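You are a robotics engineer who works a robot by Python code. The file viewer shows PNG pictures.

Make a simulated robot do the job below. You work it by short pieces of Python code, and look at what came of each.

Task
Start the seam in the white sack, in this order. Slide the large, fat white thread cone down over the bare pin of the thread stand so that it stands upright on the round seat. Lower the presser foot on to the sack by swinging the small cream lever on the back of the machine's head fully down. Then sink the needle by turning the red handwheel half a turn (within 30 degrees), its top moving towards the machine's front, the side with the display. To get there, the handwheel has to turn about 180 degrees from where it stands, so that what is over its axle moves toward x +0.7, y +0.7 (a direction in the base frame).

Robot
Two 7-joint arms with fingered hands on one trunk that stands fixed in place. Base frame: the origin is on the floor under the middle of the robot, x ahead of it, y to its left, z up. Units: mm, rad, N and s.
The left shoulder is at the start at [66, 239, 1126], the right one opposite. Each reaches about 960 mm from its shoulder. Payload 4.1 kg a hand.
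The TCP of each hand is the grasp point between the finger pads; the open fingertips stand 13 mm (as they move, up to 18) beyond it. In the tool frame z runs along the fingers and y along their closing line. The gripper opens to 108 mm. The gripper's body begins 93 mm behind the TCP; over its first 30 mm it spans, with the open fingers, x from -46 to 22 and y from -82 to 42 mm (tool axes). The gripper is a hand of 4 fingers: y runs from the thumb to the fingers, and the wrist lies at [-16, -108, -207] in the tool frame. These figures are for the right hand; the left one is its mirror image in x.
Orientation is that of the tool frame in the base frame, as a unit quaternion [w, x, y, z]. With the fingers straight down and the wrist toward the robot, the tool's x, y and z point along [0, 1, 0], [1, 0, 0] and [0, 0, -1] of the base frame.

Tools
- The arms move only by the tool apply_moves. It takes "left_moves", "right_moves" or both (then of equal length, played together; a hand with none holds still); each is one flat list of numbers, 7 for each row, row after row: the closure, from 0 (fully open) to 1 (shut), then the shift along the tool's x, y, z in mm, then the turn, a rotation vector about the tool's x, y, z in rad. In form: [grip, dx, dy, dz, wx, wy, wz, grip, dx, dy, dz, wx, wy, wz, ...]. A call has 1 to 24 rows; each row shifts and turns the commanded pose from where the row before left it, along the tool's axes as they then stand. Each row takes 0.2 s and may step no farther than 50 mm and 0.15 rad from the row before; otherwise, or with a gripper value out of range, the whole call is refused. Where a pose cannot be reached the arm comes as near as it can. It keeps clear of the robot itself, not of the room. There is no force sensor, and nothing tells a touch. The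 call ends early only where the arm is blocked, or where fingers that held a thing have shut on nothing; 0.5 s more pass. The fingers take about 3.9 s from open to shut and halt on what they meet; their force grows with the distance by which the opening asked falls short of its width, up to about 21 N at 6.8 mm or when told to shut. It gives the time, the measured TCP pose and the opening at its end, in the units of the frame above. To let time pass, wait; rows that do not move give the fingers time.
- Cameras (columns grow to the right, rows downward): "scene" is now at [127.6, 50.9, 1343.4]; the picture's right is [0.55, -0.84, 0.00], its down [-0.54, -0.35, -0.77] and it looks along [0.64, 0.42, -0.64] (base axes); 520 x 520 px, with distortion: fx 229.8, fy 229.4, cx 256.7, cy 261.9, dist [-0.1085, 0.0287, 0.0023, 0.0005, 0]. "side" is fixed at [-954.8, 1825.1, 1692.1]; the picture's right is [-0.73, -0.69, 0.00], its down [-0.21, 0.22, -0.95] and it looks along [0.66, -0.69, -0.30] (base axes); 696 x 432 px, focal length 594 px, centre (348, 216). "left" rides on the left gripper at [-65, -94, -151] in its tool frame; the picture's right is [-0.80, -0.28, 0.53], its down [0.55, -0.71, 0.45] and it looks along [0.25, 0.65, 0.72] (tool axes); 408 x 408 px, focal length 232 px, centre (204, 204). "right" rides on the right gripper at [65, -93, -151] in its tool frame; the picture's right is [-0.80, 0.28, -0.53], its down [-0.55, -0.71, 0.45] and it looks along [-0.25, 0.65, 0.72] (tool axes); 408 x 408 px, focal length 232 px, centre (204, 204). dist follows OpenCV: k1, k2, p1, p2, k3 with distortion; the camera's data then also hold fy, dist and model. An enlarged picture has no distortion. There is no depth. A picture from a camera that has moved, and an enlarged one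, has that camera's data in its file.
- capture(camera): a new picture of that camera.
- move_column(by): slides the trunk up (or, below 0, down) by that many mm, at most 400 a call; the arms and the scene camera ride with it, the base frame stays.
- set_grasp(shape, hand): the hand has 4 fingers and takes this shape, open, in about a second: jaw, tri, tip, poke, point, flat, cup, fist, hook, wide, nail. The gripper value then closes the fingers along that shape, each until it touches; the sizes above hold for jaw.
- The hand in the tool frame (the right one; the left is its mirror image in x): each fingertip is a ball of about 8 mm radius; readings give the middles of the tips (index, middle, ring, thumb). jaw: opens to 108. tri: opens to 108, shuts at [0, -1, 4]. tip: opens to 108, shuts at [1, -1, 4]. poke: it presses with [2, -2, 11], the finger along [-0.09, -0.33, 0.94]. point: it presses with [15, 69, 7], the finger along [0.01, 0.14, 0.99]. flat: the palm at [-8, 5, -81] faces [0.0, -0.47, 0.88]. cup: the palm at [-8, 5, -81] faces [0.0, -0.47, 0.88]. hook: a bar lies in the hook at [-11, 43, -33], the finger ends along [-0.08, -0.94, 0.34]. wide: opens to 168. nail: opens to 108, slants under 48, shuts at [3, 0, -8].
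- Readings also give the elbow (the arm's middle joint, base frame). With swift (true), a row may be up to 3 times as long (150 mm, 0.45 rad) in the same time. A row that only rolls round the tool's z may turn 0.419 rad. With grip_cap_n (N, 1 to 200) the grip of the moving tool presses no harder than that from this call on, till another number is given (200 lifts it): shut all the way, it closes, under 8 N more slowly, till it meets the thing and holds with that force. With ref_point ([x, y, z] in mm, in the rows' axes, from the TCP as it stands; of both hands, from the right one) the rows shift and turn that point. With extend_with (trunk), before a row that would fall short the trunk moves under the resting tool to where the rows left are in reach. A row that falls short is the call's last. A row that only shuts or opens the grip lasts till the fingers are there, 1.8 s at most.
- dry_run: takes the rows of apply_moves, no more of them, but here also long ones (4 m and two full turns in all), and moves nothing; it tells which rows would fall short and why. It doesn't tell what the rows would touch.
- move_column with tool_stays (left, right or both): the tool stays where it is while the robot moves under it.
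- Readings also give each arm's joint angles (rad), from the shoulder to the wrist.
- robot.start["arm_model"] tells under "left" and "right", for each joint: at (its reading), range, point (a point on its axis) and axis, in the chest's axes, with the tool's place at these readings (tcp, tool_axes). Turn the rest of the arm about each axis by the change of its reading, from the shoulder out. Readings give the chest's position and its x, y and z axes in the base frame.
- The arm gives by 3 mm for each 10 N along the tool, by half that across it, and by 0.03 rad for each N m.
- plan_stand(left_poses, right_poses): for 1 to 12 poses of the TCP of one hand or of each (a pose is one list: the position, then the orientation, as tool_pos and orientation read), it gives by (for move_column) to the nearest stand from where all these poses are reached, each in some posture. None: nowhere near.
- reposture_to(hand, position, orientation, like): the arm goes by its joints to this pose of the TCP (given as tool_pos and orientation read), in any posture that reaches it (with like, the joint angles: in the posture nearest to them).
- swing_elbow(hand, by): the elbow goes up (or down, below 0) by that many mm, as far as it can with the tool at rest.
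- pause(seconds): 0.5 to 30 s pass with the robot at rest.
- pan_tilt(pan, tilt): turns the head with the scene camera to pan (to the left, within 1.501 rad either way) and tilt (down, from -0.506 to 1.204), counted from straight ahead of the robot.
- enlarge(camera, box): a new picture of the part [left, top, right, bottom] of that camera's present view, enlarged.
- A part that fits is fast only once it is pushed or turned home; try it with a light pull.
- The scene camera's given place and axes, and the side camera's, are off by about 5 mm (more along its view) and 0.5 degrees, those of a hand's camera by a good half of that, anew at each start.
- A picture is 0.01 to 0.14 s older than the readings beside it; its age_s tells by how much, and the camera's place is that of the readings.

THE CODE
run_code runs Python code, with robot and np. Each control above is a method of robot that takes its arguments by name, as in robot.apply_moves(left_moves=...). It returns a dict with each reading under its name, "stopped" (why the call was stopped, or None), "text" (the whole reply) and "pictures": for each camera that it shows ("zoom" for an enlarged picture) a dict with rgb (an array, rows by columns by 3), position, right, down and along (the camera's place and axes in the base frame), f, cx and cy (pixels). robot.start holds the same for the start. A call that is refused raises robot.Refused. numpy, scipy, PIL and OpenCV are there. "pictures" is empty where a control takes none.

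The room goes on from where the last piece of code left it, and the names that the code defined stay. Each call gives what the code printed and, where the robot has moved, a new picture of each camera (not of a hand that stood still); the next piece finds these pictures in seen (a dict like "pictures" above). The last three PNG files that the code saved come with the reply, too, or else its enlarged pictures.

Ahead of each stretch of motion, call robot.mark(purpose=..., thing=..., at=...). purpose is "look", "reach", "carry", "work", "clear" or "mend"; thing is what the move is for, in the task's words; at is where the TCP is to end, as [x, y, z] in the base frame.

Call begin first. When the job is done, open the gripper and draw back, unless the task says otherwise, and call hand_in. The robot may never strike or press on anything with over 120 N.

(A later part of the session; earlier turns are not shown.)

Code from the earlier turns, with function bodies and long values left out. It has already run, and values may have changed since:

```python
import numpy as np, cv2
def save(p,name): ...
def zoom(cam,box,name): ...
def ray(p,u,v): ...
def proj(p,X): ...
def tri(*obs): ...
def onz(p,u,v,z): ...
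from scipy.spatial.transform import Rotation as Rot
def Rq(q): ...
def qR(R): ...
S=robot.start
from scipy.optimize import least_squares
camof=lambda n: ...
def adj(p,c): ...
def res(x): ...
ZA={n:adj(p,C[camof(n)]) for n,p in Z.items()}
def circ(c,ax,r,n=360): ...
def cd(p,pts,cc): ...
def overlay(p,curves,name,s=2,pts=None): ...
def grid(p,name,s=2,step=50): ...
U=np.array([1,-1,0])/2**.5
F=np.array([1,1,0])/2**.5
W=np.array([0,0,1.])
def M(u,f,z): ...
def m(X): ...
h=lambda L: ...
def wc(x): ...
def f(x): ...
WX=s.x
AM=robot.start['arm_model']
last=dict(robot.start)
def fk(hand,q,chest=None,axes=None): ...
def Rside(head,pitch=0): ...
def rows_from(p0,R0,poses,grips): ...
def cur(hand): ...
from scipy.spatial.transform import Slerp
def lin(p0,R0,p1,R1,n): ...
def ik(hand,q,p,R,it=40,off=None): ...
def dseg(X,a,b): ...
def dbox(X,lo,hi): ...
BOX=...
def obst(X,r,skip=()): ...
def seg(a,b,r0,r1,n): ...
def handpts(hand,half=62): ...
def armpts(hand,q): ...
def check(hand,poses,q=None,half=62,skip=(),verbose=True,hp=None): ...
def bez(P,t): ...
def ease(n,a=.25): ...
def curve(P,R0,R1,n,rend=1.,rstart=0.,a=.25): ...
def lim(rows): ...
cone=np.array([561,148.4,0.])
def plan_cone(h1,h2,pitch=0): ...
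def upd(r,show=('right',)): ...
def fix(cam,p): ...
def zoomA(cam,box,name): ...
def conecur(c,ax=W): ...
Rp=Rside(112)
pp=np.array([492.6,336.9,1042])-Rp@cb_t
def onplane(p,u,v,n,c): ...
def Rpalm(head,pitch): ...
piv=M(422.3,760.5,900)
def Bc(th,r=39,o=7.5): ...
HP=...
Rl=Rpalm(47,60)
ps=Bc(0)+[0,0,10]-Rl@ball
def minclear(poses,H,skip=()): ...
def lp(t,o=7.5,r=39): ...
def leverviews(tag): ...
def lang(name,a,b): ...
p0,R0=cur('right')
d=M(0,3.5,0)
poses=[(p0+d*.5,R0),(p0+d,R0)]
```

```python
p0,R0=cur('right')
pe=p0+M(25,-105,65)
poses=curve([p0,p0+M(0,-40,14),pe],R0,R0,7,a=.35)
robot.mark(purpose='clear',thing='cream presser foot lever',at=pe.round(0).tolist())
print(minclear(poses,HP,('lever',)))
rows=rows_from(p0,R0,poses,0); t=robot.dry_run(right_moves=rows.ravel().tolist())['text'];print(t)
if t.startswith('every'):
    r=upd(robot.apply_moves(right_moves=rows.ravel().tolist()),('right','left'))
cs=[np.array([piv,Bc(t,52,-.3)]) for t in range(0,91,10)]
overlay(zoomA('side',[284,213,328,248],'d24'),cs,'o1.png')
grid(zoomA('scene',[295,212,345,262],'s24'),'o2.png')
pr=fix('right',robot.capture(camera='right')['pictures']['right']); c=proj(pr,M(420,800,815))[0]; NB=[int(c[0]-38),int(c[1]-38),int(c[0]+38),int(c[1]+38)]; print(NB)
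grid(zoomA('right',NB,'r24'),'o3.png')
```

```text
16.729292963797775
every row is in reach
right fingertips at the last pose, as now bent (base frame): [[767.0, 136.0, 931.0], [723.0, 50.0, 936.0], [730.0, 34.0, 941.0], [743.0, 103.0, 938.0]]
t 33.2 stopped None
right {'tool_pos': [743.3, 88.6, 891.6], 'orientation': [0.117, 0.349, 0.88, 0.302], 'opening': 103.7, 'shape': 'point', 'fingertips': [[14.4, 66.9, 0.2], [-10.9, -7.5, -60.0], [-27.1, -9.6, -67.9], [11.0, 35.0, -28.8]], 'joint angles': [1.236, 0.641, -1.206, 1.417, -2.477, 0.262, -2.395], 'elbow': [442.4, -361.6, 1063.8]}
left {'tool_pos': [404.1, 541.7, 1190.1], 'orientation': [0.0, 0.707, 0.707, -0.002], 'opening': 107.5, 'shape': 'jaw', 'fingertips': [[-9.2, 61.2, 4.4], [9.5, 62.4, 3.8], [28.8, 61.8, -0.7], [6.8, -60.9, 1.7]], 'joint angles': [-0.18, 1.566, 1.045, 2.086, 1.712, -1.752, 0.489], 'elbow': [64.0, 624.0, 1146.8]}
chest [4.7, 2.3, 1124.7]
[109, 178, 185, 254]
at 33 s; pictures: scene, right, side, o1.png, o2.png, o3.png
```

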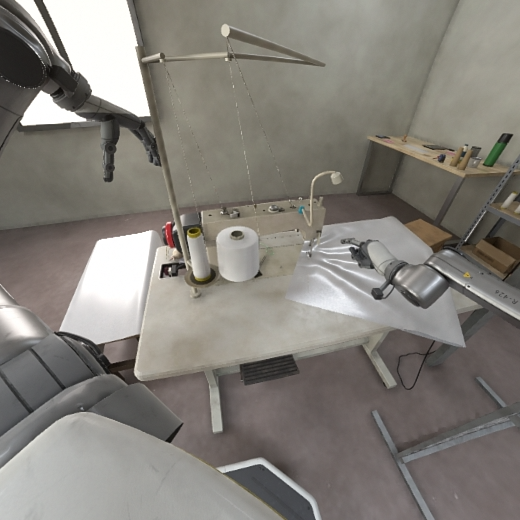

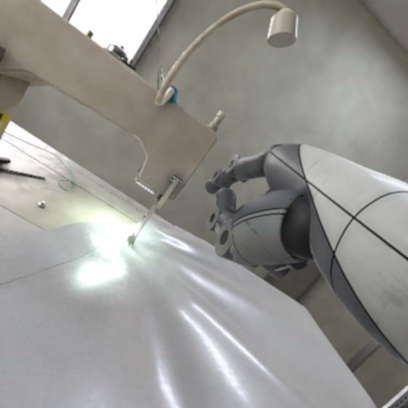

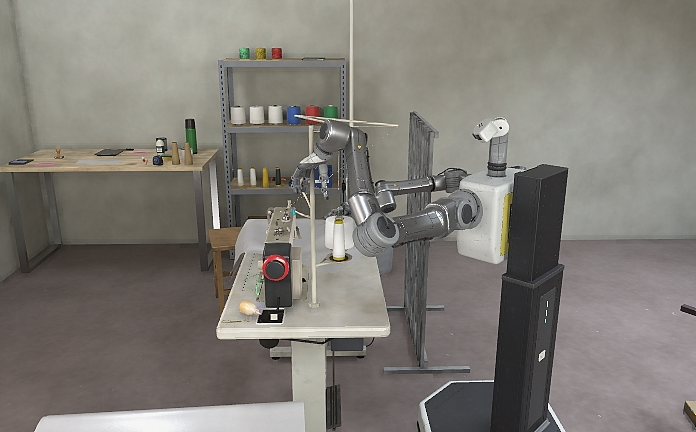

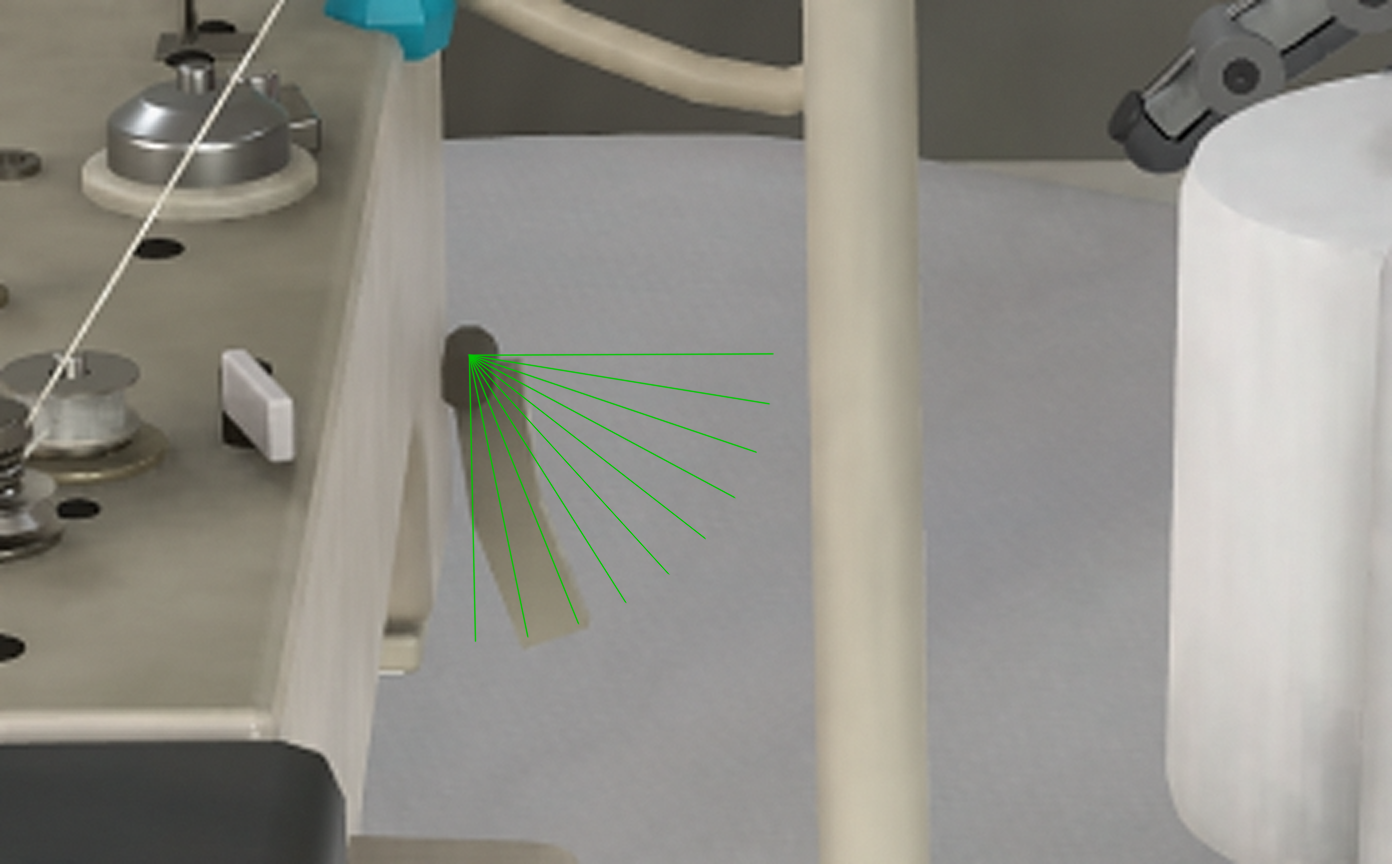

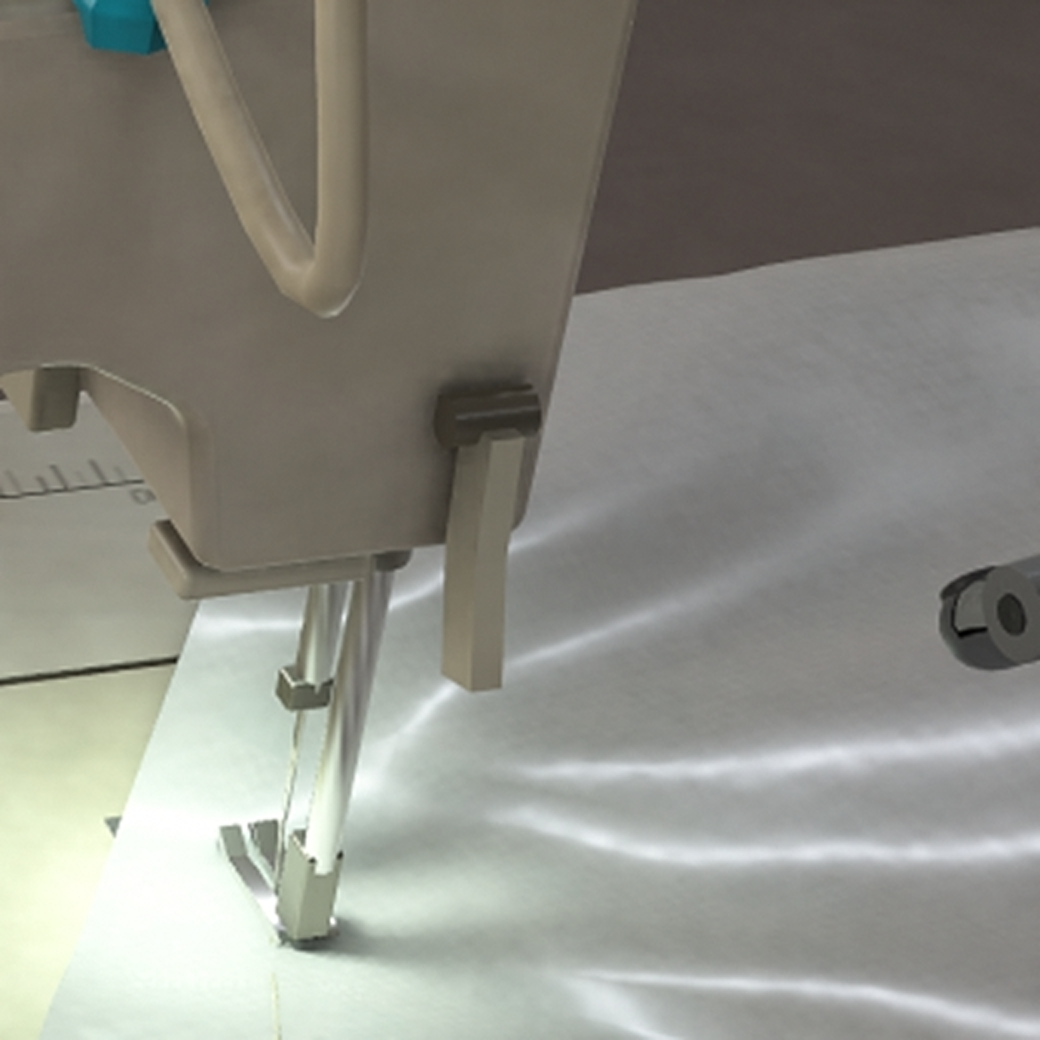

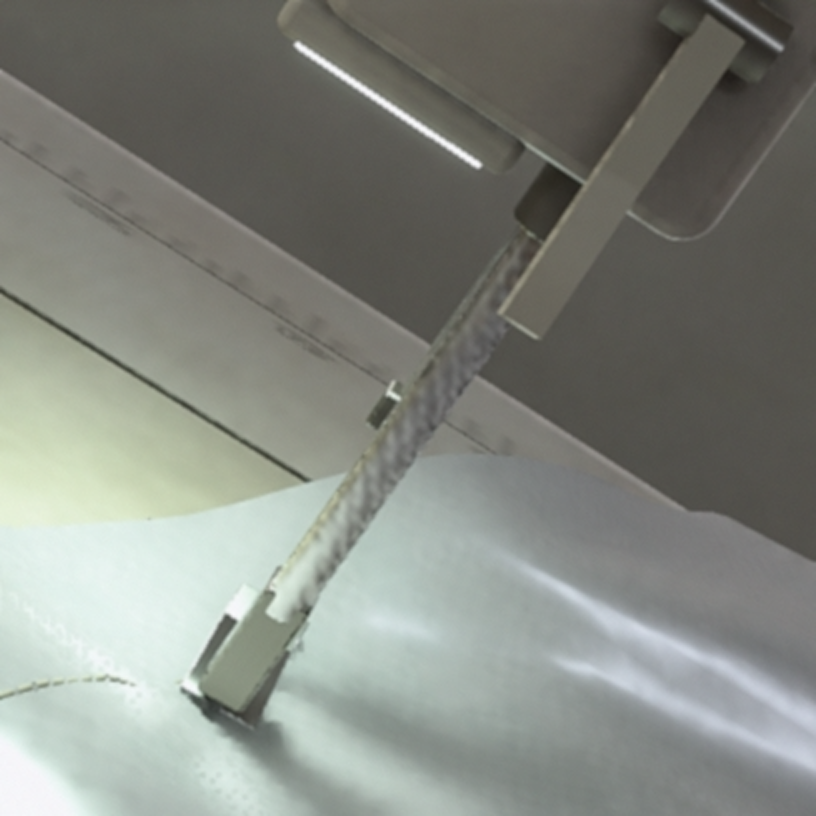

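```python
sc=fix('scene',seen['scene']); sd=fix('side',seen['side'])
print(tri((sc,155,231),(sd,42,417),(ZA['left0'],128,297)))
for z in (500,600,700):
    print(z,[m(onz(sc,*uv,z)).round(0) for uv in [(155,231),(99,240),(60,335),(138,335)]],[m(onz(sd,*uv,z)).round(0) for uv in [(42,417),(304,402)]])
def Rw(phi):
    t=np.radians(phi); y=np.cos(t)*F-np.sin(t)*W; return np.c_[np.cross(y,U),y,U]
WC=M(-90,805.1,925.5)
def wp(phi,back=0,cx=np.array([8.,0,0])):
    R=Rw(phi); return (WC-R@cx-U*back,R)
p0,R0=cur('left')
def reachw(phi):
    pg,Rg=wp(phi,45)
    return curve([p0,p0-U*130+F*30,pg-U*130+W*30,pg],R0,Rg,18,rend=.85,rstart=.03)
for ph in (-100,-85,-70,-55,-40,-25):
    a=reachw(ph); b=[wp(ph)]+[wp(ph+d) for d in np.linspace(0,185,14)[1:]]
    print(ph,robot.dry_run(left_moves=rows_from(p0,R0,a[1::2]+b,0).ravel().tolist())['text'].split('\n')[0])
ph=-70; a=reachw(ph); b=[wp(ph)]+[wp(ph+d) for d in np.linspace(0,185,14)[1:]]
q=check('left',a+b)
```

```text
(array([ 843.2, 1317.7,  522.8]), [5.6, 8.6, 12.1])
500 [array([-353., 1573.,  500.]), array([-729., 1550.,  500.]), array([-678.,  798.,  500.]), array([-325.,  736.,  500.])] [array([-295., 1557.,  500.]), array([-239.,  712.,  500.])]
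600 [array([-304., 1402.,  600.]), array([-636., 1382.,  600.]), array([-591.,  718.,  600.]), array([-280.,  664.,  600.])] [array([-435., 1478.,  600.]), array([-384.,  704.,  600.])]
700 [array([-256., 1230.,  700.]), array([-543., 1213.,  700.]), array([-504.,  639.,  700.]), array([-235.,  592.,  700.])] [array([-575., 1399.,  700.]), array([-529.,  696.,  700.])]
-100 every row is in reach
-85 every row is in reach
-70 every row is in reach
-55 every row is in reach
-40 every row is in reach
-25 left hand would fall short: row 23 (row 23: joint 6 at its end (1 is at the shoulder); short by 1.0 mm and 0.105 rad; no clear posture reaches the last pose from here; it does with the tool turned by [0.07, 0.07, 0.244] rad about the base axes; with extend_with the robot looks for a place from which the rows are in reach)
0 [ 402.  546. 1190.] q [-0.18  1.56  1.06  2.08  1.72 -1.77  0.48] e0.000 elb [  66.  623. 1146.] hand pole 7 arm pole 102
1 [ 396.  555. 1189.] q [-0.18  1.53  1.08  2.07  1.71 -1.78  0.45] e0.000 elb [  63.  623. 1135.] hand pole 16 arm pole 114
2 [ 389.  569. 1186.] q [-0.17  1.45  1.13  2.07  1.7  -1.78  0.4 ] e0.000 elb [  59.  623. 1106.] hand pole 31 arm pole 143
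3 [ 381.  588. 1177.] q [-0.15  1.34  1.18  2.05  1.7  -1.76  0.32] e0.000 elb [  55.  619. 1068.] hand pole 52 arm pole 181
4 [ 374.  610. 1163.] q [-0.12  1.23  1.23  2.02  1.7  -1.74  0.23] e0.000 elb [  54.  609. 1024.] hand pole 74 arm pole 222
5 [ 370.  630. 1144.] q [-0.09  1.11  1.27  1.97  1.71 -1.71  0.12] e0.000 elb [ 57. 596. 984.] hand pole 95 arm table 211
6 [ 369.  648. 1122.] q [-0.06  1.01  1.3   1.92  1.74 -1.68  0.02] e0.000 elb [ 64. 580. 948.] hand pole 114 arm table 176
7 [ 371.  663. 1099.] q [-0.02  0.92  1.33  1.85  1.77 -1.66 -0.09] e0.000 elb [ 74. 563. 918.] hand pole 130 arm table 141
8 [ 375.  676. 1074.] q [ 0.03  0.84  1.35  1.76  1.82 -1.64 -0.2 ] e0.000 elb [ 86. 546. 894.] hand pole 145 arm table 109
9 [ 381.  686. 1049.] q [ 0.07  0.78  1.38  1.66  1.87 -1.64 -0.31] e0.000 elb [101. 530. 875.] hand machine 146 arm table 80
10 [ 389.  693. 1023.] q [ 0.12  0.72  1.4   1.55  1.92 -1.65 -0.42] e0.000 elb [118. 515. 862.] hand machine 135 arm table 56
11 [401. 696. 998.] q [ 0.17  0.68  1.42  1.42  1.98 -1.68 -0.52] e0.000 elb [137. 503. 853.] hand machine 123 arm table 37
12 [415. 695. 974.] q [ 0.22  0.65  1.44  1.28  2.03 -1.71 -0.62] e0.000 elb [156. 493. 849.] hand machine 110 arm table 25
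13 [431. 688. 953.] q [ 0.27  0.63  1.45  1.16  2.07 -1.75 -0.71] e0.000 elb [174. 485. 847.] hand machine 94 arm table 19
14 [446. 679. 940.] q [ 0.28  0.6   1.44  1.15  2.05 -1.75 -0.74] e0.000 elb [181. 478. 843.] hand machine 76 arm table 14
15 [458. 670. 933.] q [ 0.3   0.58  1.42  1.16  2.04 -1.74 -0.76] e0.000 elb [187. 470. 839.] hand machine 61 arm table 10
16 [465. 663. 929.] q [ 0.31  0.56  1.41  1.17  2.03 -1.73 -0.77] e0.000 elb [191. 464. 836.] hand machine 51 arm table 7
17 [469. 659. 928.] q [ 0.31  0.56  1.41  1.18  2.03 -1.73 -0.77] e0.000 elb [193. 462. 835.] hand machine 46 arm table 6
18 [500. 628. 928.] q [ 0.35  0.48  1.37  1.28  1.99 -1.68 -0.77] e0.000 elb [212. 434. 823.] hand machine 1 arm table -6
19 [501. 628. 930.] q [ 0.3   0.42  1.34  1.43  1.91 -1.52 -0.5 ] e0.000 elb [198. 416. 807.] hand machine 1 arm table -22
20 [502. 629. 931.] q [ 0.25  0.38  1.29  1.57  1.8  -1.39 -0.22] e0.000 elb [181. 405. 795.] hand machine 1 arm table -33
21 [503. 630. 933.] q [ 0.2   0.37  1.22  1.68  1.67 -1.3   0.09] e0.000 elb [163. 402. 788.] hand machine 1 arm table -33
22 [504. 632. 933.] q [ 0.16  0.38  1.16  1.77  1.53 -1.26  0.41] e0.000 elb [148. 405. 787.] hand machine 6 arm table -28
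23 [506. 633. 933.] q [ 0.13  0.41  1.1   1.83  1.4  -1.28  0.73] e0.000 elb [137. 415. 790.] hand machine 10 arm table -26
24 [507. 634. 933.] q [ 0.11  0.45  1.05  1.85  1.31 -1.35  1.03] e0.000 elb [131. 430. 797.] hand machine 4 arm table -24
25 [508. 636. 932.] q [ 0.11  0.51  1.01  1.85  1.26 -1.46  1.3 ] e0.000 elb [129. 449. 808.] hand machine 1 arm table -15
26 [510. 637. 931.] q [ 0.11  0.58  0.98  1.82  1.26 -1.58  1.54] e0.000 elb [132. 470. 823.] hand machine 1 arm table 2
27 [510. 638. 930.] q [ 0.13  0.65  0.95  1.77  1.29 -1.7   1.75] e0.000 elb [137. 490. 841.] hand machine 1 arm table 22
28 [511. 638. 928.] q [ 0.15  0.72  0.92  1.69  1.36 -1.81  1.96] e0.000 elb [143. 509. 861.] hand machine 1 arm table 44
29 [511. 639. 926.] q [ 0.16  0.8   0.87  1.58  1.46 -1.9   2.15] e0.000 elb [148. 528. 883.] hand machine 1 arm table 69
30 [511. 638. 924.] q [ 0.18  0.88  0.81  1.46  1.58 -1.96  2.32] e0.000 elb [150. 547. 908.] hand machine 1 arm table 96
31 [511. 638. 922.] q [ 0.19  0.98  0.71  1.31  1.75 -1.99  2.47] e0.000 elb [152. 565. 937.] hand machine 1 arm table 127
at 33 s; pictures: scene, side
```

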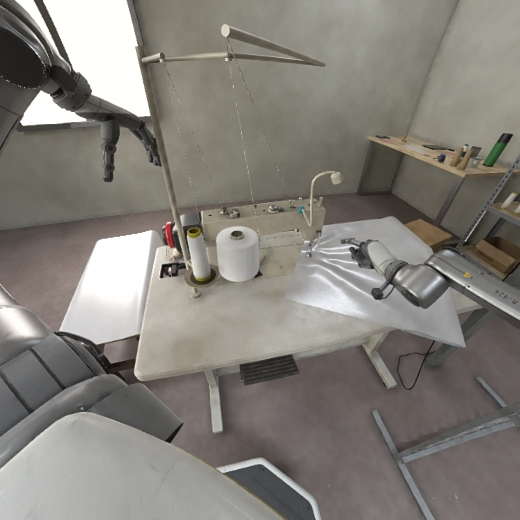

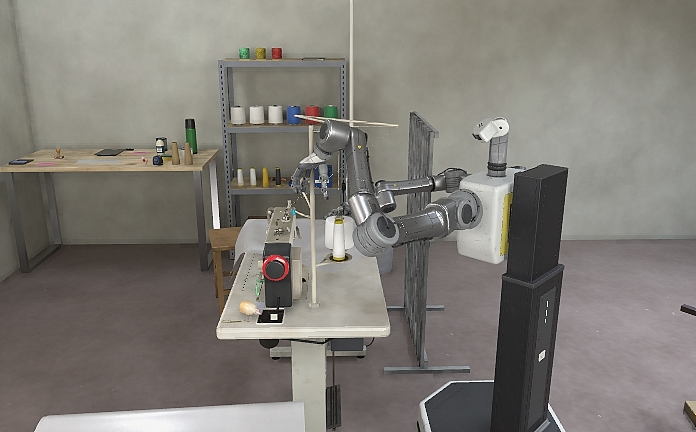

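```python
BOX['sidetable']=([-720,700,0],[-250,1570,560])
offL=cur('left')[0]-fk('left',last['left_joint angles'])[0]; print(offL)
rg=np.array(AM['left']['range'])
def ik2(hand,q,p,R,off,it=30,weighted=False):
    q=np.array(q,float)
    for _ in range(it):
        T,RT,pts,axs=fk(hand,q); e=np.r_[(p-off-T)/300,Rot.from_matrix(R@RT.T).as_rotvec()]
        if np.linalg.norm(e)<2e-4: break
        J=np.r_[np.cross(axs,T-pts).T/300,axs.T]; w=np.ones(7)
        if weighted: w=np.clip(np.minimum(q-rg[:,0],rg[:,1]-q)/0.4,0.02,1)
        for k in range(2):
            dq=w*(J.T@np.linalg.solve((J*w)@J.T+1e-4*np.eye(6),e)); dq*=min(1,.2/np.abs(dq).max())
            bad=((q+dq<rg[:,0]+.02)|(q+dq>rg[:,1]-.02))
            if not bad.any(): break
            w[bad]=.001
        q=np.clip(q+dq,rg[:,0]+.02,rg[:,1]-.02)
    return q,np.linalg.norm(e)
def null(hand,q):
    T,RT,pts,axs=fk(hand,q); J=np.r_[np.cross(axs,T-pts).T/300,axs.T]; n=np.linalg.svd(J)[2][-1]
    return n*np.sign(fk(hand,q+.01*n)[2][3][2]-pts[3][2])
def aclear(q):
    A=armpts('left',q); o=obst(A[:,:3],A[:,3]); k=min(o,key=lambda k:o[k].min()); return round(o[k].min())
def run(q,poses,weighted=False):
    out=[]
    for p,R in poses:
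        q,e=ik2('left',q,p,R,offL,weighted=weighted); out.append((q,e,aclear(q),fk('left',q)[2][3]))
    return out
for ph in (-110,-95,-80,-65,-50):
    a=reachw(ph); b=[wp(ph)]+[wp(ph+d) for d in np.linspace(0,182,14)[1:]]
    o=run(last['left_joint angles'],a); q=o[-1][0]
    print('phi',ph,'reach clear',min(x[2] for x in o),'err',round(max(x[1] for x in o),3))
    for k in range(7):
        o=run(q,b); Q=np.array([x[0] for x in o])
        print('   elb0',fk('left',q)[2][3].round(0),'q6 %.2f'%q[5],'clear',min(x[2] for x in o),'err %.3f'%max(x[1] for x in o),'minz',round(min(x[3][2] for x in o)),'qend',Q[-1].round(2))
        for _ in range(4): q,e=ik2('left',q+.06*null('left',q),*a[-1],offL)
```

```text
[ 2.466  2.395 -2.921]
phi -110 reach clear 77 err 0.205
   elb0 [165. 570. 952.] q6 -1.99 clear 48 err 0.000 minz 880 qend [-0.61  1.73  0.22  1.49  2.84 -0.74  1.33]
   elb0 [165. 563. 940.] q6 -1.99 clear 48 err 0.000 minz 879 qend [-0.61  1.73  0.22  1.49  2.84 -0.74  1.33]
   elb0 [167. 566. 946.] q6 -1.99 clear 48 err 0.000 minz 880 qend [-0.61  1.73  0.22  1.49  2.84 -0.74  1.33]
   elb0 [169. 566. 946.] q6 -1.99 clear 48 err 0.000 minz 879 qend [-0.61  1.73  0.22  1.49  2.84 -0.74  1.33]
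   elb0 [164. 573. 957.] q6 -1.99 clear 48 err 0.000 minz 878 qend [-0.61  1.73  0.22  1.49  2.84 -0.74  1.33]
   elb0 [165. 565. 943.] q6 -1.99 clear 48 err 0.000 minz 877 qend [-0.61  1.73  0.22  1.49  2.84 -0.74  1.33]
   elb0 [167. 566. 946.] q6 -1.99 clear 48 err 0.000 minz 879 qend [-0.61  1.73  0.22  1.49  2.84 -0.74  1.33]
phi -95 reach clear 60 err 0.0
   elb0 [176. 528. 893.] q6 -1.92 clear 10 err 0.000 minz 822 qend [-0.36  1.69  0.06  1.41  2.72 -0.97  1.63]
   elb0 [162. 540. 902.] q6 -1.88 clear 44 err 0.000 minz 846 qend [-0.33  1.73 -0.03  1.4   2.8  -0.96  1.57]
   elb0 [152. 551. 914.] q6 -1.86 clear 48 err 0.000 minz 869 qend [-0.33  1.73 -0.02  1.4   2.79 -0.96  1.58]
   elb0 [147. 561. 928.] q6 -1.85 clear 48 err 0.000 minz 874 qend [-0.33  1.73 -0.03  1.4   2.8  -0.96  1.57]
   elb0 [146. 564. 932.] q6 -1.85 clear 48 err 0.000 minz 877 qend [-0.33  1.73 -0.03  1.4   2.8  -0.96  1.57]
   elb0 [146. 564. 932.] q6 -1.85 clear 48 err 0.000 minz 877 qend [-0.33  1.73 -0.03  1.4   2.8  -0.96  1.57]
   elb0 [146. 564. 932.] q6 -1.85 clear 48 err 0.000 minz 877 qend [-0.33  1.73 -0.03  1.4   2.8  -0.96  1.57]
phi -80 reach clear 24 err 0.0
   elb0 [199. 481. 853.] q6 -1.84 clear -32 err 0.000 minz 788 qend [ 0.19  0.89  0.81  1.44  1.58 -1.97  2.33]
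   elb0 [226. 472. 859.] q6 -1.93 clear -35 err 0.000 minz 794 qend [ 0.19  0.89  0.81  1.44  1.58 -1.97  2.33]
   elb0 [242. 469. 865.] q6 -1.99 clear -22 err 0.000 minz 807 qend [ 0.19  0.89  0.81  1.44  1.58 -1.97  2.33]
   elb0 [242. 469. 865.] q6 -1.99 clear -22 err 0.000 minz 807 qend [ 0.19  0.89  0.81  1.44  1.58 -1.97  2.33]
   elb0 [242. 469. 865.] q6 -1.99 clear -22 err 0.000 minz 807 qend [ 0.19  0.89  0.81  1.44  1.58 -1.97  2.33]
   elb0 [242. 469. 865.] q6 -1.99 clear -22 err 0.000 minz 807 qend [ 0.19  0.89  0.81  1.44  1.58 -1.97  2.33]
   elb0 [242. 469. 865.] q6 -1.99 clear -22 err 0.000 minz 807 qend [ 0.19  0.89  0.81  1.44  1.58 -1.97  2.33]
phi -65 reach clear 0 err 0.0
   elb0 [188. 456. 829.] q6 -1.66 clear -33 err 0.000 minz 788 qend [ 0.16  1.04  0.63  1.27  1.84 -1.93  2.47]
   elb0 [219. 447. 835.] q6 -1.77 clear -35 err 0.000 minz 794 qend [ 0.19  1.    0.68  1.27  1.78 -1.98  2.49]
   elb0 [249. 442. 848.] q6 -1.88 clear -14 err 0.000 minz 815 qend [ 0.19  1.    0.68  1.27  1.78 -1.98  2.49]
   elb0 [276. 440. 864.] q6 -1.99 clear -11 err 0.000 minz 834 qend [ 0.19  1.    0.68  1.27  1.78 -1.98  2.49]
   elb0 [276. 440. 864.] q6 -1.99 clear -11 err 0.000 minz 834 qend [ 0.19  1.    0.68  1.27  1.78 -1.98  2.49]
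   elb0 [276. 440. 864.] q6 -1.99 clear -11 err 0.000 minz 834 qend [ 0.19  1.    0.68  1.27  1.78 -1.98  2.49]
   elb0 [276. 440. 864.] q6 -1.99 clear -11 err 0.000 minz 834 qend [ 0.19  1.    0.68  1.27  1.78 -1.98  2.49]
phi -50 reach clear -17 err 0.0
   elb0 [173. 439. 812.] q6 -1.51 clear -33 err 0.000 minz 788 qend [ 0.21  1.13  0.48  1.08  2.02 -1.98  2.59]
   elb0 [208. 428. 818.] q6 -1.63 clear -35 err 0.000 minz 793 qend [ 0.21  1.12  0.48  1.08  2.01 -1.98  2.59]
   elb0 [242. 422. 831.] q6 -1.75 clear -18 err 0.000 minz 811 qend [ 0.22  1.12  0.49  1.08  2.01 -1.99  2.6 ]
   elb0 [275. 420. 849.] q6 -1.88 clear -3 err 0.000 minz 837 qend [ 0.21  1.12  0.48  1.08  2.01 -1.98  2.59]
   elb0 [300. 422. 870.] q6 -1.99 clear -33 err 0.000 minz 837 qend [ 0.22  1.12  0.49  1.08  2.01 -1.98  2.6 ]
   elb0 [300. 422. 870.] q6 -1.99 clear -33 err 0.000 minz 837 qend [ 0.22  1.12  0.49  1.08  2.01 -1.98  2.6 ]
   elb0 [300. 422. 870.] q6 -1.99 clear -33 err 0.000 minz 837 qend [ 0.22  1.12  0.49  1.08  2.01 -1.98  2.6 ]
at 33 s; pictures: none, as the robot has not moved
```

```python
def ikel(q,p,R,ztarget):
    def f(x):
        T,RT,pts,axs=fk('left',x); return np.r_[(p-offL-T),300*Rot.from_matrix(R@RT.T).as_rotvec(),.05*(pts[3][2]-ztarget)]
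    s=least_squares(f,np.clip(q,rg[:,0]+.03,rg[:,1]-.03),bounds=(rg[:,0]+.02,rg[:,1]-.02),max_nfev=60); return s.x,np.linalg.norm(s.fun[:6])
QS={}
for zt in (900,960,1020,1080):
    print('elbow z',zt); q=np.array([-0.1,0.9,1.2,1.6,1.9,-1.4,0.])
    for ph in (-40,-60,-80,-95):
        q,e=ikel(q,*wp(ph),zt); QS[zt,ph]=q
    for ph in (-95,-80,-60,-40,-20,0,20,40,60,80,100,120,140):
        q,e=ikel(q,*wp(ph),zt); QS[zt,ph]=q; print('  ',ph,q.round(2),'e %.1f'%e,m(fk('left',q)[2][3]).round(0),aclear(q))
```

```text
elbow z 900
   -95 [ 0.17  0.86  0.7   0.82  2.72 -1.73 -1.56] e 0.0 [-276.  489.  900.] 49
   -80 [ 0.03  0.86  0.63  0.99  2.84 -1.48 -1.39] e 0.0 [-306.  458.  889.] 48
   -60 [-0.1   0.83  0.63  1.21  2.84 -1.16 -1.09] e 0.0 [-334.  420.  878.] 54
   -40 [-0.24  0.86  0.59  1.4   2.84 -0.85 -0.78] e 0.0 [-370.  395.  893.] 69
   -20 [-0.32  0.87  0.62  1.61  2.56 -0.61 -0.23] e 0.0 [-389.  375.  900.] 93
   0 [-0.35  0.86  0.63  1.78  2.01 -0.54  0.57] e 0.0 [-395.  365.  900.] 124
   20 [-0.33  0.86  0.65  1.84  1.67 -0.71  1.18] e 0.0 [-391.  371.  900.] 158
   40 [-0.26  0.88  0.69  1.82  1.57 -1.    1.56] e 0.0 [-378.  392.  900.] 153
   60 [-0.14  0.89  0.73  1.75  1.57 -1.33  1.83] e 0.0 [-355.  422.  900.] 134
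   80 [ 0.02  0.88  0.77  1.62  1.57 -1.66  2.07] e 0.0 [-318.  458.  900.] 109
   100 [ 0.2   0.86  0.83  1.46  1.54 -1.99  2.31] e 0.0 [-270.  496.  904.] 88
   120 [ 0.19  1.02  0.65  1.24  1.82 -1.99  2.51] e 0.2 [-297.  513.  951.] 141
   140 [ 0.25  1.19  0.33  0.96  2.16 -1.99  2.63] e 0.7 [-305.  536. 1008.] 162
elbow z 960
   -95 [ 0.15  0.92  0.57  0.78  2.84 -1.72 -1.62] e 0.2 [-287.  492.  913.] 49
   -80 [ 0.03  0.86  0.62  0.98  2.84 -1.48 -1.39] e 0.2 [-306.  459.  889.] 48
   -60 [-0.1   0.83  0.63  1.21  2.84 -1.16 -1.09] e 0.2 [-334.  420.  879.] 54
   -40 [-0.24  0.86  0.59  1.4   2.84 -0.85 -0.78] e 0.2 [-370.  395.  893.] 69
   -20 [-0.37  0.97  0.53  1.55  2.84 -0.59 -0.44] e 0.1 [-408.  386.  934.] 94
   0 [-0.45  1.03  0.54  1.72  2.44 -0.41  0.28] e 0.0 [-427.  380.  960.] 124
   20 [-0.45  1.03  0.55  1.82  1.88 -0.5   1.1 ] e 0.0 [-428.  379.  960.] 158
   40 [-0.4   1.04  0.59  1.81  1.74 -0.77  1.53] e 0.0 [-420.  394.  960.] 164
   60 [-0.3   1.06  0.61  1.74  1.75 -1.08  1.81] e 0.0 [-403.  418.  960.] 162
   80 [-0.17  1.08  0.62  1.61  1.8  -1.38  2.04] e 0.0 [-379.  449.  960.] 164
   100 [-0.01  1.08  0.6   1.44  1.85 -1.67  2.26] e 0.0 [-347.  481.  960.] 165
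   120 [ 0.17  1.06  0.61  1.23  1.87 -1.94  2.5 ] e 0.0 [-307.  511.  960.] 154
   140 [ 0.25  1.2   0.32  0.96  2.17 -1.99  2.63] e 0.3 [-305.  536. 1009.] 162
elbow z 1020
   -95 [ 0.15  0.92  0.57  0.78  2.84 -1.72 -1.62] e 0.4 [-287.  493.  913.] 49
   -80 [ 0.03  0.86  0.62  0.98  2.84 -1.48 -1.39] e 0.3 [-306.  459.  890.] 48
   -60 [-0.1   0.83  0.63  1.21  2.84 -1.16 -1.09] e 0.3 [-334.  421.  879.] 55
   -40 [-0.24  0.86  0.59  1.4   2.84 -0.85 -0.78] e 0.3 [-370.  395.  893.] 70
   -20 [-0.37  0.97  0.53  1.55  2.84 -0.59 -0.44] e 0.3 [-408.  386.  934.] 94
   0 [-0.5   1.15  0.47  1.64  2.84 -0.4  -0.04] e 0.1 [-438.  395. 1001.] 124
   20 [-0.55  1.2   0.49  1.79  2.23 -0.36  0.88] e 0.0 [-446.  395. 1020.] 158
   40 [-0.52  1.2   0.51  1.79  1.94 -0.58  1.44] e 0.0 [-441.  403. 1020.] 164
   60 [-0.43  1.22  0.53  1.72  1.94 -0.88  1.74] e 0.0 [-428.  423. 1020.] 162
   80 [-0.3   1.25  0.5   1.58  2.01 -1.18  1.96] e 0.0 [-408.  450. 1020.] 164
   100 [-0.13  1.26  0.43  1.41  2.09 -1.46  2.17] e 0.0 [-381.  480. 1020.] 165
   120 [ 0.06  1.26  0.33  1.19  2.17 -1.71  2.38] e 0.0 [-348.  509. 1020.] 163
   140 [ 0.25  1.23  0.25  0.95  2.23 -1.96  2.6 ] e 0.0 [-309.  537. 1020.] 162
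elbow z 1080
   -95 [ 0.15  0.92  0.57  0.78  2.84 -1.73 -1.62] e 0.6 [-287.  493.  914.] 49
   -80 [ 0.03  0.86  0.62  0.98  2.84 -1.48 -1.39] e 0.5 [-306.  459.  890.] 48
   -60 [-0.1   0.83  0.63  1.21  2.84 -1.16 -1.09] e 0.5 [-334.  421.  879.] 55
   -40 [-0.24  0.86  0.59  1.4   2.84 -0.85 -0.78] e 0.5 [-370.  395.  893.] 70
   -20 [-0.37  0.98  0.53  1.55  2.84 -0.59 -0.44] e 0.4 [-409.  386.  934.] 94
   0 [-0.5   1.15  0.47  1.64  2.84 -0.4  -0.04] e 0.3 [-438.  395. 1001.] 125
   20 [-0.63  1.36  0.42  1.68  2.84 -0.33  0.38] e 0.0 [-446.  417. 1079.] 158
   40 [-0.62  1.36  0.46  1.76  2.26 -0.44  1.24] e 0.0 [-446.  418. 1080.] 164
   60 [-0.54  1.38  0.46  1.69  2.18 -0.72  1.61] e 0.0 [-436.  433. 1080.] 162
   80 [-0.4   1.41  0.4   1.55  2.24 -1.02  1.84] e 0.0 [-417.  457. 1080.] 164
   100 [-0.2   1.44  0.25  1.37  2.33 -1.3   2.04] e 0.0 [-391.  486. 1080.] 165
   120 [ 0.05  1.45  0.03  1.15  2.45 -1.57  2.22] e 0.0 [-358.  517. 1080.] 163
   140 [ 0.33  1.42 -0.26  0.88  2.59 -1.82  2.4 ] e 0.0 [-316.  547. 1080.] 162
at 33 s; pictures: none, as the robot has not moved
```

```python
mid=rg.mean(1); half=(rg[:,1]-rg[:,0])/2
def nullv(hand,q):
    T,RT,pts,axs=fk(hand,q); J=np.r_[np.cross(axs,T-pts).T/300,axs.T]; return np.linalg.svd(J)[2][-1]
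def sim(hand,q,poses,off,mode):
    out=[]; q=np.array(q,float)
    for p,R in poses:
        n=nullv(hand,q)
        if mode[0]=='mid': q=q+mode[1]*n*(n@(mid-q))
        if mode[0]=='lim':
            d=np.maximum(0,np.abs(q-mid)-(half-.5))*np.sign(mid-q); q=q+mode[1]*n*(n@d)
        q,e=ik2(hand,q,p,R,off,weighted=(mode[0]=='w'))
        out.append((q,e))
    return out
Ra=Rq([0.0,0.707,0.707,-0.001]); pa=np.array([484.6,52.8,1131.1]); Rg=Rside(100); pg=cone+[0,0,843]+Rg[:,2]*6
D=[(S['right_joint angles'],curve([pa,pa+[50,-30,-130],pg-Rg[:,2]*165,pg],Ra,Rg,19,rend=.78),[0.848,0.553,-1.244,1.501,-2.128,-0.23,-1.581])]
pa=np.array([560.4,150.4,914.0])
D.append(([0.827,0.581,-1.077,1.639,-2.047,-0.037,-1.67],curve([pa,pa+[0,0,130],pa+[-5,30,232],pp+[22,-62,8],pp],Rg,Rp,15),[1.155,0.173,-0.808,1.613,-2.236,0.459,-1.398]))
D.append((D[-1][2],lin(pp,Rp,pp+[1,2,-121],Rp,12),[1.035,0.183,-1.002,1.515,-2.232,0.215,-1.487]))
pa=np.array([530.3,244.1,1006.3])
D.append(([1.192,0.492,-1.236,1.595,-2.049,-0.038,-1.389],curve([pa,pa+U*110-F*5,ps-F*45+W*75,ps],Rp,Rl,17,rend=.9),[1.669,0.391,-1.77,1.098,-2.51,0.112,-1.81]))
pa=np.array([798.0,175.0,827.5]); Ra=Rq([0.118,0.346,0.878,0.309])
D.append(([1.335,0.302,-1.388,0.883,-2.522,0.017,-2.281],curve([pa,pa+M(0,-40,14),pe],Ra,Ra,7,a=.35),[1.236,0.641,-1.206,1.417,-2.477,0.262,-2.395]))
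modes=[('n',0),('w',0),('mid',.02),('mid',.1),('lim',.3)]
for md in modes:
    print(md,[ (fk('right',sim('right',q0,ps_,np.array([2,2,-3.]),md)[-1][0])[2][3]-fk('right',q1)[2][3])[2].round(0) for q0,ps_,q1 in D])
p0,R0=cur('left')
def reachw(phi,k1=130,f1=30,k2=130,f2=0,w2=30,rs=.03,re=.85,back=40,n=20):
    pg,Rg=wp(phi,back)
    return curve([p0,p0-U*k1+F*f1,pg-U*k2+F*f2+W*w2,pg],R0,Rg,n,rend=re,rstart=rs)
import itertools
for ph,(k1,f1,k2,f2,w2),(rs,re) in itertools.product((-90,-70,-50),[(130,30,130,0,30),(130,130,130,30,60),(100,30,60,0,20),(150,200,100,40,100)],[(.03,.6),(.03,.9),(.4,1)]):
    a=reachw(ph,k1,f1,k2,f2,w2,rs,re); b=[wp(ph)]+[wp(ph+d) for d in np.linspace(0,182,14)[1:]]
    res_=[]
    for md in modes[:3]:
        o=sim('left',last['left_joint angles'],a+b,offL,md); res_.append((min(aclear(x[0]) for x in o),round(float(max(x[1] for x in o)),2)))
    print(ph,(k1,f1,k2,f2,w2),(rs,re),res_,m(fk('left',o[len(a)-1][0])[2][3]).round(0))
```

```text
('n', 0) [np.float64(-3.0), np.float64(-3.0), np.float64(4.0), np.float64(4.0), np.float64(-1.0)]
('w', 0) [np.float64(-2.0), np.float64(-3.0), np.float64(4.0), np.float64(3.0), np.float64(-1.0)]
('mid', 0.02) [np.float64(-5.0), np.float64(6.0), np.float64(7.0), np.float64(0.0), np.float64(-0.0)]
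('mid', 0.1) [np.float64(2.0), np.float64(27.0), np.float64(8.0), np.float64(-8.0), np.float64(2.0)]
('lim', 0.3) [np.float64(-10.0), np.float64(-3.0), np.float64(4.0), np.float64(-1.0), np.float64(-12.0)]
-90 (130, 30, 130, 0, 30) (0.03, 0.6) [(-31, 0.0), (-35, 0.0), (-33, 0.0)] [-200.  500.  872.]
-90 (130, 30, 130, 0, 30) (0.03, 0.9) [(-30, 0.0), (-33, 0.0), (-33, 0.0)] [-199.  500.  872.]
-90 (130, 30, 130, 0, 30) (0.4, 1) [(-26, 0.0), (-29, 0.0), (-29, 0.0)] [-208.  496.  872.]
-90 (130, 130, 130, 30, 60) (0.03, 0.6) [(-29, 0.0), (-33, 0.0), (-32, 0.0)] [-201.  499.  872.]
-90 (130, 130, 130, 30, 60) (0.03, 0.9) [(-28, 0.0), (-29, 0.0), (-32, 0.0)] [-202.  498.  872.]
-90 (130, 130, 130, 30, 60) (0.4, 1) [(-20, 0.0), (-25, 0.0), (-28, 0.0)] [-211.  495.  871.]
-90 (100, 30, 60, 0, 20) (0.03, 0.6) [(-29, 0.0), (-33, 0.0), (-33, 0.0)] [-200.  500.  872.]
-90 (100, 30, 60, 0, 20) (0.03, 0.9) [(-28, 0.0), (-30, 0.0), (-30, 0.0)] [-205.  497.  872.]
-90 (100, 30, 60, 0, 20) (0.4, 1) [(-21, 0.0), (-26, 0.0), (-28, 0.0)] [-214.  494.  871.]
-90 (150, 200, 100, 40, 100) (0.03, 0.6) [(-28, 0.0), (-30, 0.0), (-33, 0.0)] [-199.  500.  872.]
-90 (150, 200, 100, 40, 100) (0.03, 0.9) [(-26, 0.0), (-28, 0.0), (-31, 0.0)] [-204.  498.  872.]
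-90 (150, 200, 100, 40, 100) (0.4, 1) [(-13, 0.0), (-19, 0.0), (-28, 0.0)] [-214.  494.  871.]
-70 (130, 30, 130, 0, 30) (0.03, 0.6) [(-33, 0.0), (-34, 0.0), (-34, 0.0)] [-179.  468.  836.]
-70 (130, 30, 130, 0, 30) (0.03, 0.9) [(-32, 0.0), (-32, 0.0), (-33, 0.0)] [-184.  465.  835.]
-70 (130, 30, 130, 0, 30) (0.4, 1) [(-29, 0.0), (-30, 0.0), (-31, 0.0)] [-194.  461.  834.]
-70 (130, 130, 130, 30, 60) (0.03, 0.6) [(-31, 0.0), (-32, 0.0), (-33, 0.0)] [-184.  465.  835.]
-70 (130, 130, 130, 30, 60) (0.03, 0.9) [(-30, 0.0), (-30, 0.0), (-32, 0.0)] [-189.  463.  835.]
-70 (130, 130, 130, 30, 60) (0.4, 1) [(-23, 0.0), (-25, 0.0), (-31, 0.0)] [-199.  458.  834.]
-70 (100, 30, 60, 0, 20) (0.03, 0.6) [(-32, 0.0), (-32, 0.0), (-32, 0.0)] [-186.  464.  835.]
-70 (100, 30, 60, 0, 20) (0.03, 0.9) [(-30, 0.0), (-31, 0.0), (-32, 0.0)] [-192.  461.  834.]
-70 (100, 30, 60, 0, 20) (0.4, 1) [(-25, 0.0), (-26, 0.0), (-30, 0.0)] [-202.  457.  834.]
-70 (150, 200, 100, 40, 100) (0.03, 0.6) [(-30, 0.0), (-31, 0.0), (-32, 0.0)] [-186.  464.  835.]
-70 (150, 200, 100, 40, 100) (0.03, 0.9) [(-27, 0.0), (-28, 0.0), (-32, 0.0)] [-192.  461.  834.]
-70 (150, 200, 100, 40, 100) (0.4, 1) [(-20, 0.0), (-21, 0.0), (-29, 0.0)] [-203.  456.  833.]
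-50 (130, 30, 130, 0, 30) (0.03, 0.6) [(-34, 0.0), (-34, 0.0), (-34, 0.0)] [-176.  436.  812.]
-50 (130, 30, 130, 0, 30) (0.03, 0.9) [(-33, 0.0), (-34, 0.0), (-34, 0.0)] [-180.  434.  811.]
-50 (130, 30, 130, 0, 30) (0.4, 1) [(-29, 0.0), (-31, 0.0), (-33, 0.0)] [-189.  430.  810.]
-50 (130, 130, 130, 30, 60) (0.03, 0.6) [(-32, 0.0), (-33, 0.0), (-33, 0.0)] [-182.  433.  811.]
-50 (130, 130, 130, 30, 60) (0.03, 0.9) [(-30, 0.0), (-31, 0.0), (-33, 0.0)] [-187.  431.  810.]
-50 (130, 130, 130, 30, 60) (0.4, 1) [(-27, 0.0), (-27, 0.0), (-31, 0.0)] [-196.  426.  810.]
-50 (100, 30, 60, 0, 20) (0.03, 0.6) [(-33, 0.0), (-33, 0.0), (-33, 0.0)] [-185.  432.  811.]
-50 (100, 30, 60, 0, 20) (0.03, 0.9) [(-31, 0.0), (-32, 0.0), (-32, 0.0)] [-190.  429.  810.]
-50 (100, 30, 60, 0, 20) (0.4, 1) [(-27, 0.0), (-28, 0.0), (-30, 0.0)] [-199.  425.  810.]
-50 (150, 200, 100, 40, 100) (0.03, 0.6) [(-30, 0.0), (-31, 0.0), (-33, 0.0)] [-186.  431.  811.]
-50 (150, 200, 100, 40, 100) (0.03, 0.9) [(-27, 0.0), (-28, 0.0), (-32, 0.0)] [-191.  429.  810.]
-50 (150, 200, 100, 40, 100) (0.4, 1) [(-24, 0.0), (-25, 0.0), (-29, 0.0)] [-203.  424.  810.]
at 33 s; pictures: none, as the robot has not moved
```

```python
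def ikq5(q,p,R,q5):
    def f(x):
        T,RT,pts,axs=fk('left',x); return np.r_[(p-offL-T),300*Rot.from_matrix(R@RT.T).as_rotvec(),30*(x[4]-q5)]
    s=least_squares(f,np.clip(q,rg[:,0]+.03,rg[:,1]-.03),bounds=(rg[:,0]+.02,rg[:,1]-.02)); return s.x,np.linalg.norm(s.fun[:6])
qL=np.array(last['left_joint angles']); HL=handpts('left',62)
for ph in (-80,-70,-60,-50):
  for q5 in (2.5,2.62,2.74):
    qt,e=ikq5(QS[900,-60],*wp(ph,55),q5)
    b=[wp(ph,d) for d in (35,15,0)]+[wp(ph+d) for d in np.linspace(0,185,19)[1:]]+[wp(ph+185,d) for d in (20,50,80)]
    res_=[]
    for md in modes:
        o=sim('left',qt,b,offL,md); res_.append((min(aclear(x[0]) for x in o),round(float(max(x[1] for x in o)),2)))
    path=[qL+(qt-qL)*t for t in np.linspace(0,1,21)]
    hc=[round(minclear([(fk('left',x)[0]+offL,fk('left',x)[1])],HL)) for x in path]
    print(ph,qt.round(2),round(e,1),m(fk('left',qt)[2][3]).round(0),res_,'path arm',min(aclear(x) for x in path),'hand',hc[:4],min(hc[3:]))
qt,e=ikq5(QS[900,-60],*wp(-65,55),2.68)
for t in np.linspace(0,1,11):
    x=qL+(qt-qL)*t; print(m(fk('left',x)[0]+offL).round(0),m(fk('left',x)[2][3]).round(0))
```

```text
-80 [ 0.12  0.77  1.01  0.93  2.5  -1.66 -1.17] 0.0 [-278.  462.  872.] [(32, 0.0), (32, 0.0), (20, 0.0), (-21, 0.0), (24, 0.0)] path arm 63 hand [2, 14, 24, 32] 32
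-80 [ 0.08  0.81  0.9   0.9   2.62 -1.64 -1.23] 0.0 [-294.  461.  883.] [(48, 0.0), (48, 0.0), (42, 0.0), (-12, 0.0), (38, 0.0)] path arm 81 hand [2, 13, 21, 27] 27
-80 [ 0.04  0.86  0.78  0.87  2.74 -1.62 -1.3 ] 0.0 [-308.  462.  895.] [(48, 0.0), (48, 0.0), (48, 0.0), (-1, 0.0), (48, 0.0)] path arm 96 hand [2, 12, 19, 23] 23
-70 [ 0.05  0.73  0.99  1.06  2.5  -1.5  -1.01] 0.0 [-287.  439.  858.] [(29, 0.0), (29, 0.0), (21, 0.0), (-16, 0.0), (22, 0.0)] path arm 56 hand [2, 13, 21, 26] 26
-70 [ 0.01  0.78  0.89  1.04  2.62 -1.47 -1.08] 0.0 [-305.  438.  869.] [(50, 0.0), (50, 0.0), (41, 0.0), (-5, 0.0), (36, 0.0)] path arm 77 hand [2, 11, 18, 22] 22
-70 [-0.03  0.83  0.79  1.01  2.74 -1.45 -1.15] 0.0 [-321.  439.  883.] [(50, 0.0), (50, 0.0), (50, 0.0), (7, 0.0), (50, 0.0)] path arm 97 hand [2, 10, 15, 18] 18
-60 [-0.02  0.71  0.96  1.18  2.5  -1.34 -0.85] 0.0 [-300.  418.  850.] [(34, 0.0), (35, 0.0), (24, 0.0), (-8, 0.0), (26, 0.0)] path arm 60 hand [2, 11, 18, 22] 22
-60 [-0.06  0.76  0.87  1.16  2.62 -1.31 -0.92] 0.0 [-319.  417.  863.] [(54, 0.0), (54, 0.0), (47, 0.0), (5, 0.0), (42, 0.0)] path arm 82 hand [2, 10, 15, 18] 18
-60 [-0.1   0.81  0.78  1.13  2.74 -1.29 -0.99] 0.0 [-335.  418.  878.] [(54, 0.0), (54, 0.0), (54, 0.0), (19, 0.0), (54, 0.0)] path arm 98 hand [2, 8, 12, 14] 14
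-50 [-0.09  0.71  0.91  1.29  2.5  -1.19 -0.69] 0.0 [-318.  399.  850.] [(52, 0.0), (53, 0.0), (41, 0.0), (4, 0.0), (44, 0.0)] path arm 75 hand [2, 9, 15, 18] 18
-50 [-0.14  0.76  0.83  1.26  2.62 -1.16 -0.77] 0.0 [-336.  399.  864.] [(61, 0.0), (61, 0.0), (61, 0.0), (18, 0.0), (60, 0.0)] path arm 98 hand [2, 8, 12, 14] 14
-50 [-0.17  0.81  0.76  1.23  2.74 -1.14 -0.84] 0.0 [-352.  400.  879.] [(61, 0.0), (61, 0.0), (61, 0.0), (34, 0.0), (61, 0.0)] path arm 98 hand [2, 7, 10, 11] 11
[ -97.  669. 1190.] [-393.  488. 1150.]
[-106.  681. 1167.] [-395.  486. 1120.]
[-113.  692. 1145.] [-395.  484. 1090.]
[-118.  703. 1122.] [-393.  480. 1060.]
[-121.  714. 1100.] [-389.  476. 1031.]
[-125.  726. 1077.] [-383.  470. 1002.]
[-128.  740. 1054.] [-374.  463.  974.]
[-131.  754. 1028.] [-363.  456.  947.]
[-135.  769. 1000.] [-351.  447.  920.]
[-140.  784.  967.] [-336.  438.  896.]
[-145.  798.  929.] [-320.  427.  872.]
at 33 s; pictures: none, as the robot has not moved
```

```python
PH=-60; WC=M(-91.5,805.1,925.5)
p0,R0=cur('left'); pg,Rg=wp(PH,62)
qt,e=ikq5(QS[900,-60],pg,Rg,2.72); print(qt,e)
R1=Slerp([0,1],Rot.from_matrix([R0,Rg]))(.12).as_matrix()
poses=curve([p0,p0+M(-30,10,-8),p0+M(-48,32,-40)],R0,R1,5,a=.35)
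o=sim('left',last['left_joint angles'],poses,offL,('n',0)); q1=o[-1][0]
path=[q1+(qt-q1)*t for t in np.linspace(0,1,31)]
hc=[round(minclear([(fk('left',x)[0]+offL,fk('left',x)[1])],HL)) for x in path]
print([round(minclear([x],HL)) for x in poses],hc,min(aclear(x) for x in path))
rows=rows_from(p0,R0,poses,0); t=robot.dry_run(left_moves=rows.ravel().tolist())['text']; print(t,lim(rows))
if t.startswith('every') and min(hc)>35:
    robot.mark(purpose='reach',thing='red handwheel',at=wp(PH)[0].round(0).tolist())
    r=upd(robot.apply_moves(left_moves=rows.ravel().tolist()),('left',))
    if r['stopped'] is None:
        r=upd(robot.reposture_to(hand='left',position=pg.tolist(),orientation=[float(x) for x in qR(Rg)],like=qt.tolist()),('left',)); print(pg,qR(Rg))
def wheelviews(tag):
    p1,R1=cur('left'); tips=np.array(last['left_fingertips'])@R1.T+p1; print('tips',m(tips),'radii',np.linalg.norm((m(tips)-m(WC))[:,1:],axis=1),'centre in tool',R1.T@(WC-p1))
    overlay(zoomA('scene',[125,195,205,275],'s'+tag),wc(WX),'o1.png',pts=tips)
    overlay(zoomA('side',[240,235,320,300],'d'+tag),wc(WX),'o2.png',pts=tips)
    overlay(zoomA('left',[130,130,350,350],'l'+tag),wc(WX),'o3.png',pts=tips)
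wheelviews('30')
```

```text
[-0.098  0.811  0.805  1.112  2.72  -1.314 -0.979] 4.9492977402412e-13
[9, 25, 43, 56, 61] [61, 61, 60, 59, 58, 57, 57, 57, 57, 57, 58, 59, 60, 62, 64, 66, 62, 59, 55, 52, 49, 46, 44, 42, 41, 41, 43, 46, 51, 58, 64] 103
every row is in reach
left fingertips at the last pose, as now bent (base frame): [[452.0, 586.0, 1159.0], [453.0, 605.0, 1157.0], [453.0, 623.0, 1159.0], [331.0, 604.0, 1141.0]] (np.float64(21.2), np.float64(0.056))
t 35.3 stopped None
left {'tool_pos': [391.4, 597.1, 1153.8], 'orientation': [0.092, 0.712, 0.696, 0.013], 'opening': 107.5, 'shape': 'jaw', 'fingertips': [[-9.2, 61.2, 4.4], [9.5, 62.4, 3.8], [28.8, 61.8, -0.7], [6.8, -60.9, 1.7]], 'joint angles': [-0.173, 1.332, 1.119, 2.04, 1.648, -1.723, 0.304], 'elbow': [47.8, 619.0, 1062.4]}
chest [4.6, 2.3, 1124.7]
Traceback (most recent call last):
  File "code37", line 16, in <module>
    r=upd(robot.reposture_to(hand='left',position=pg.tolist(),orientation=[float(x) for x in qR(Rg)],like=qt.tolist()),('left',)); print(pg,qR(Rg))
          ~~~~~~~~~~~~~~~~~~^^^^^^^^^^^^^^^^^^^^^^^^^^^^^^^^^^^^^^^^^^^^^^^^^^^^^^^^^^^^^^^^^^^^^^^^^^^^^^^^^^^^^^^^^^
Refused: it found no way there; nothing moved
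at 35 s; pictures: scene, left, side
```

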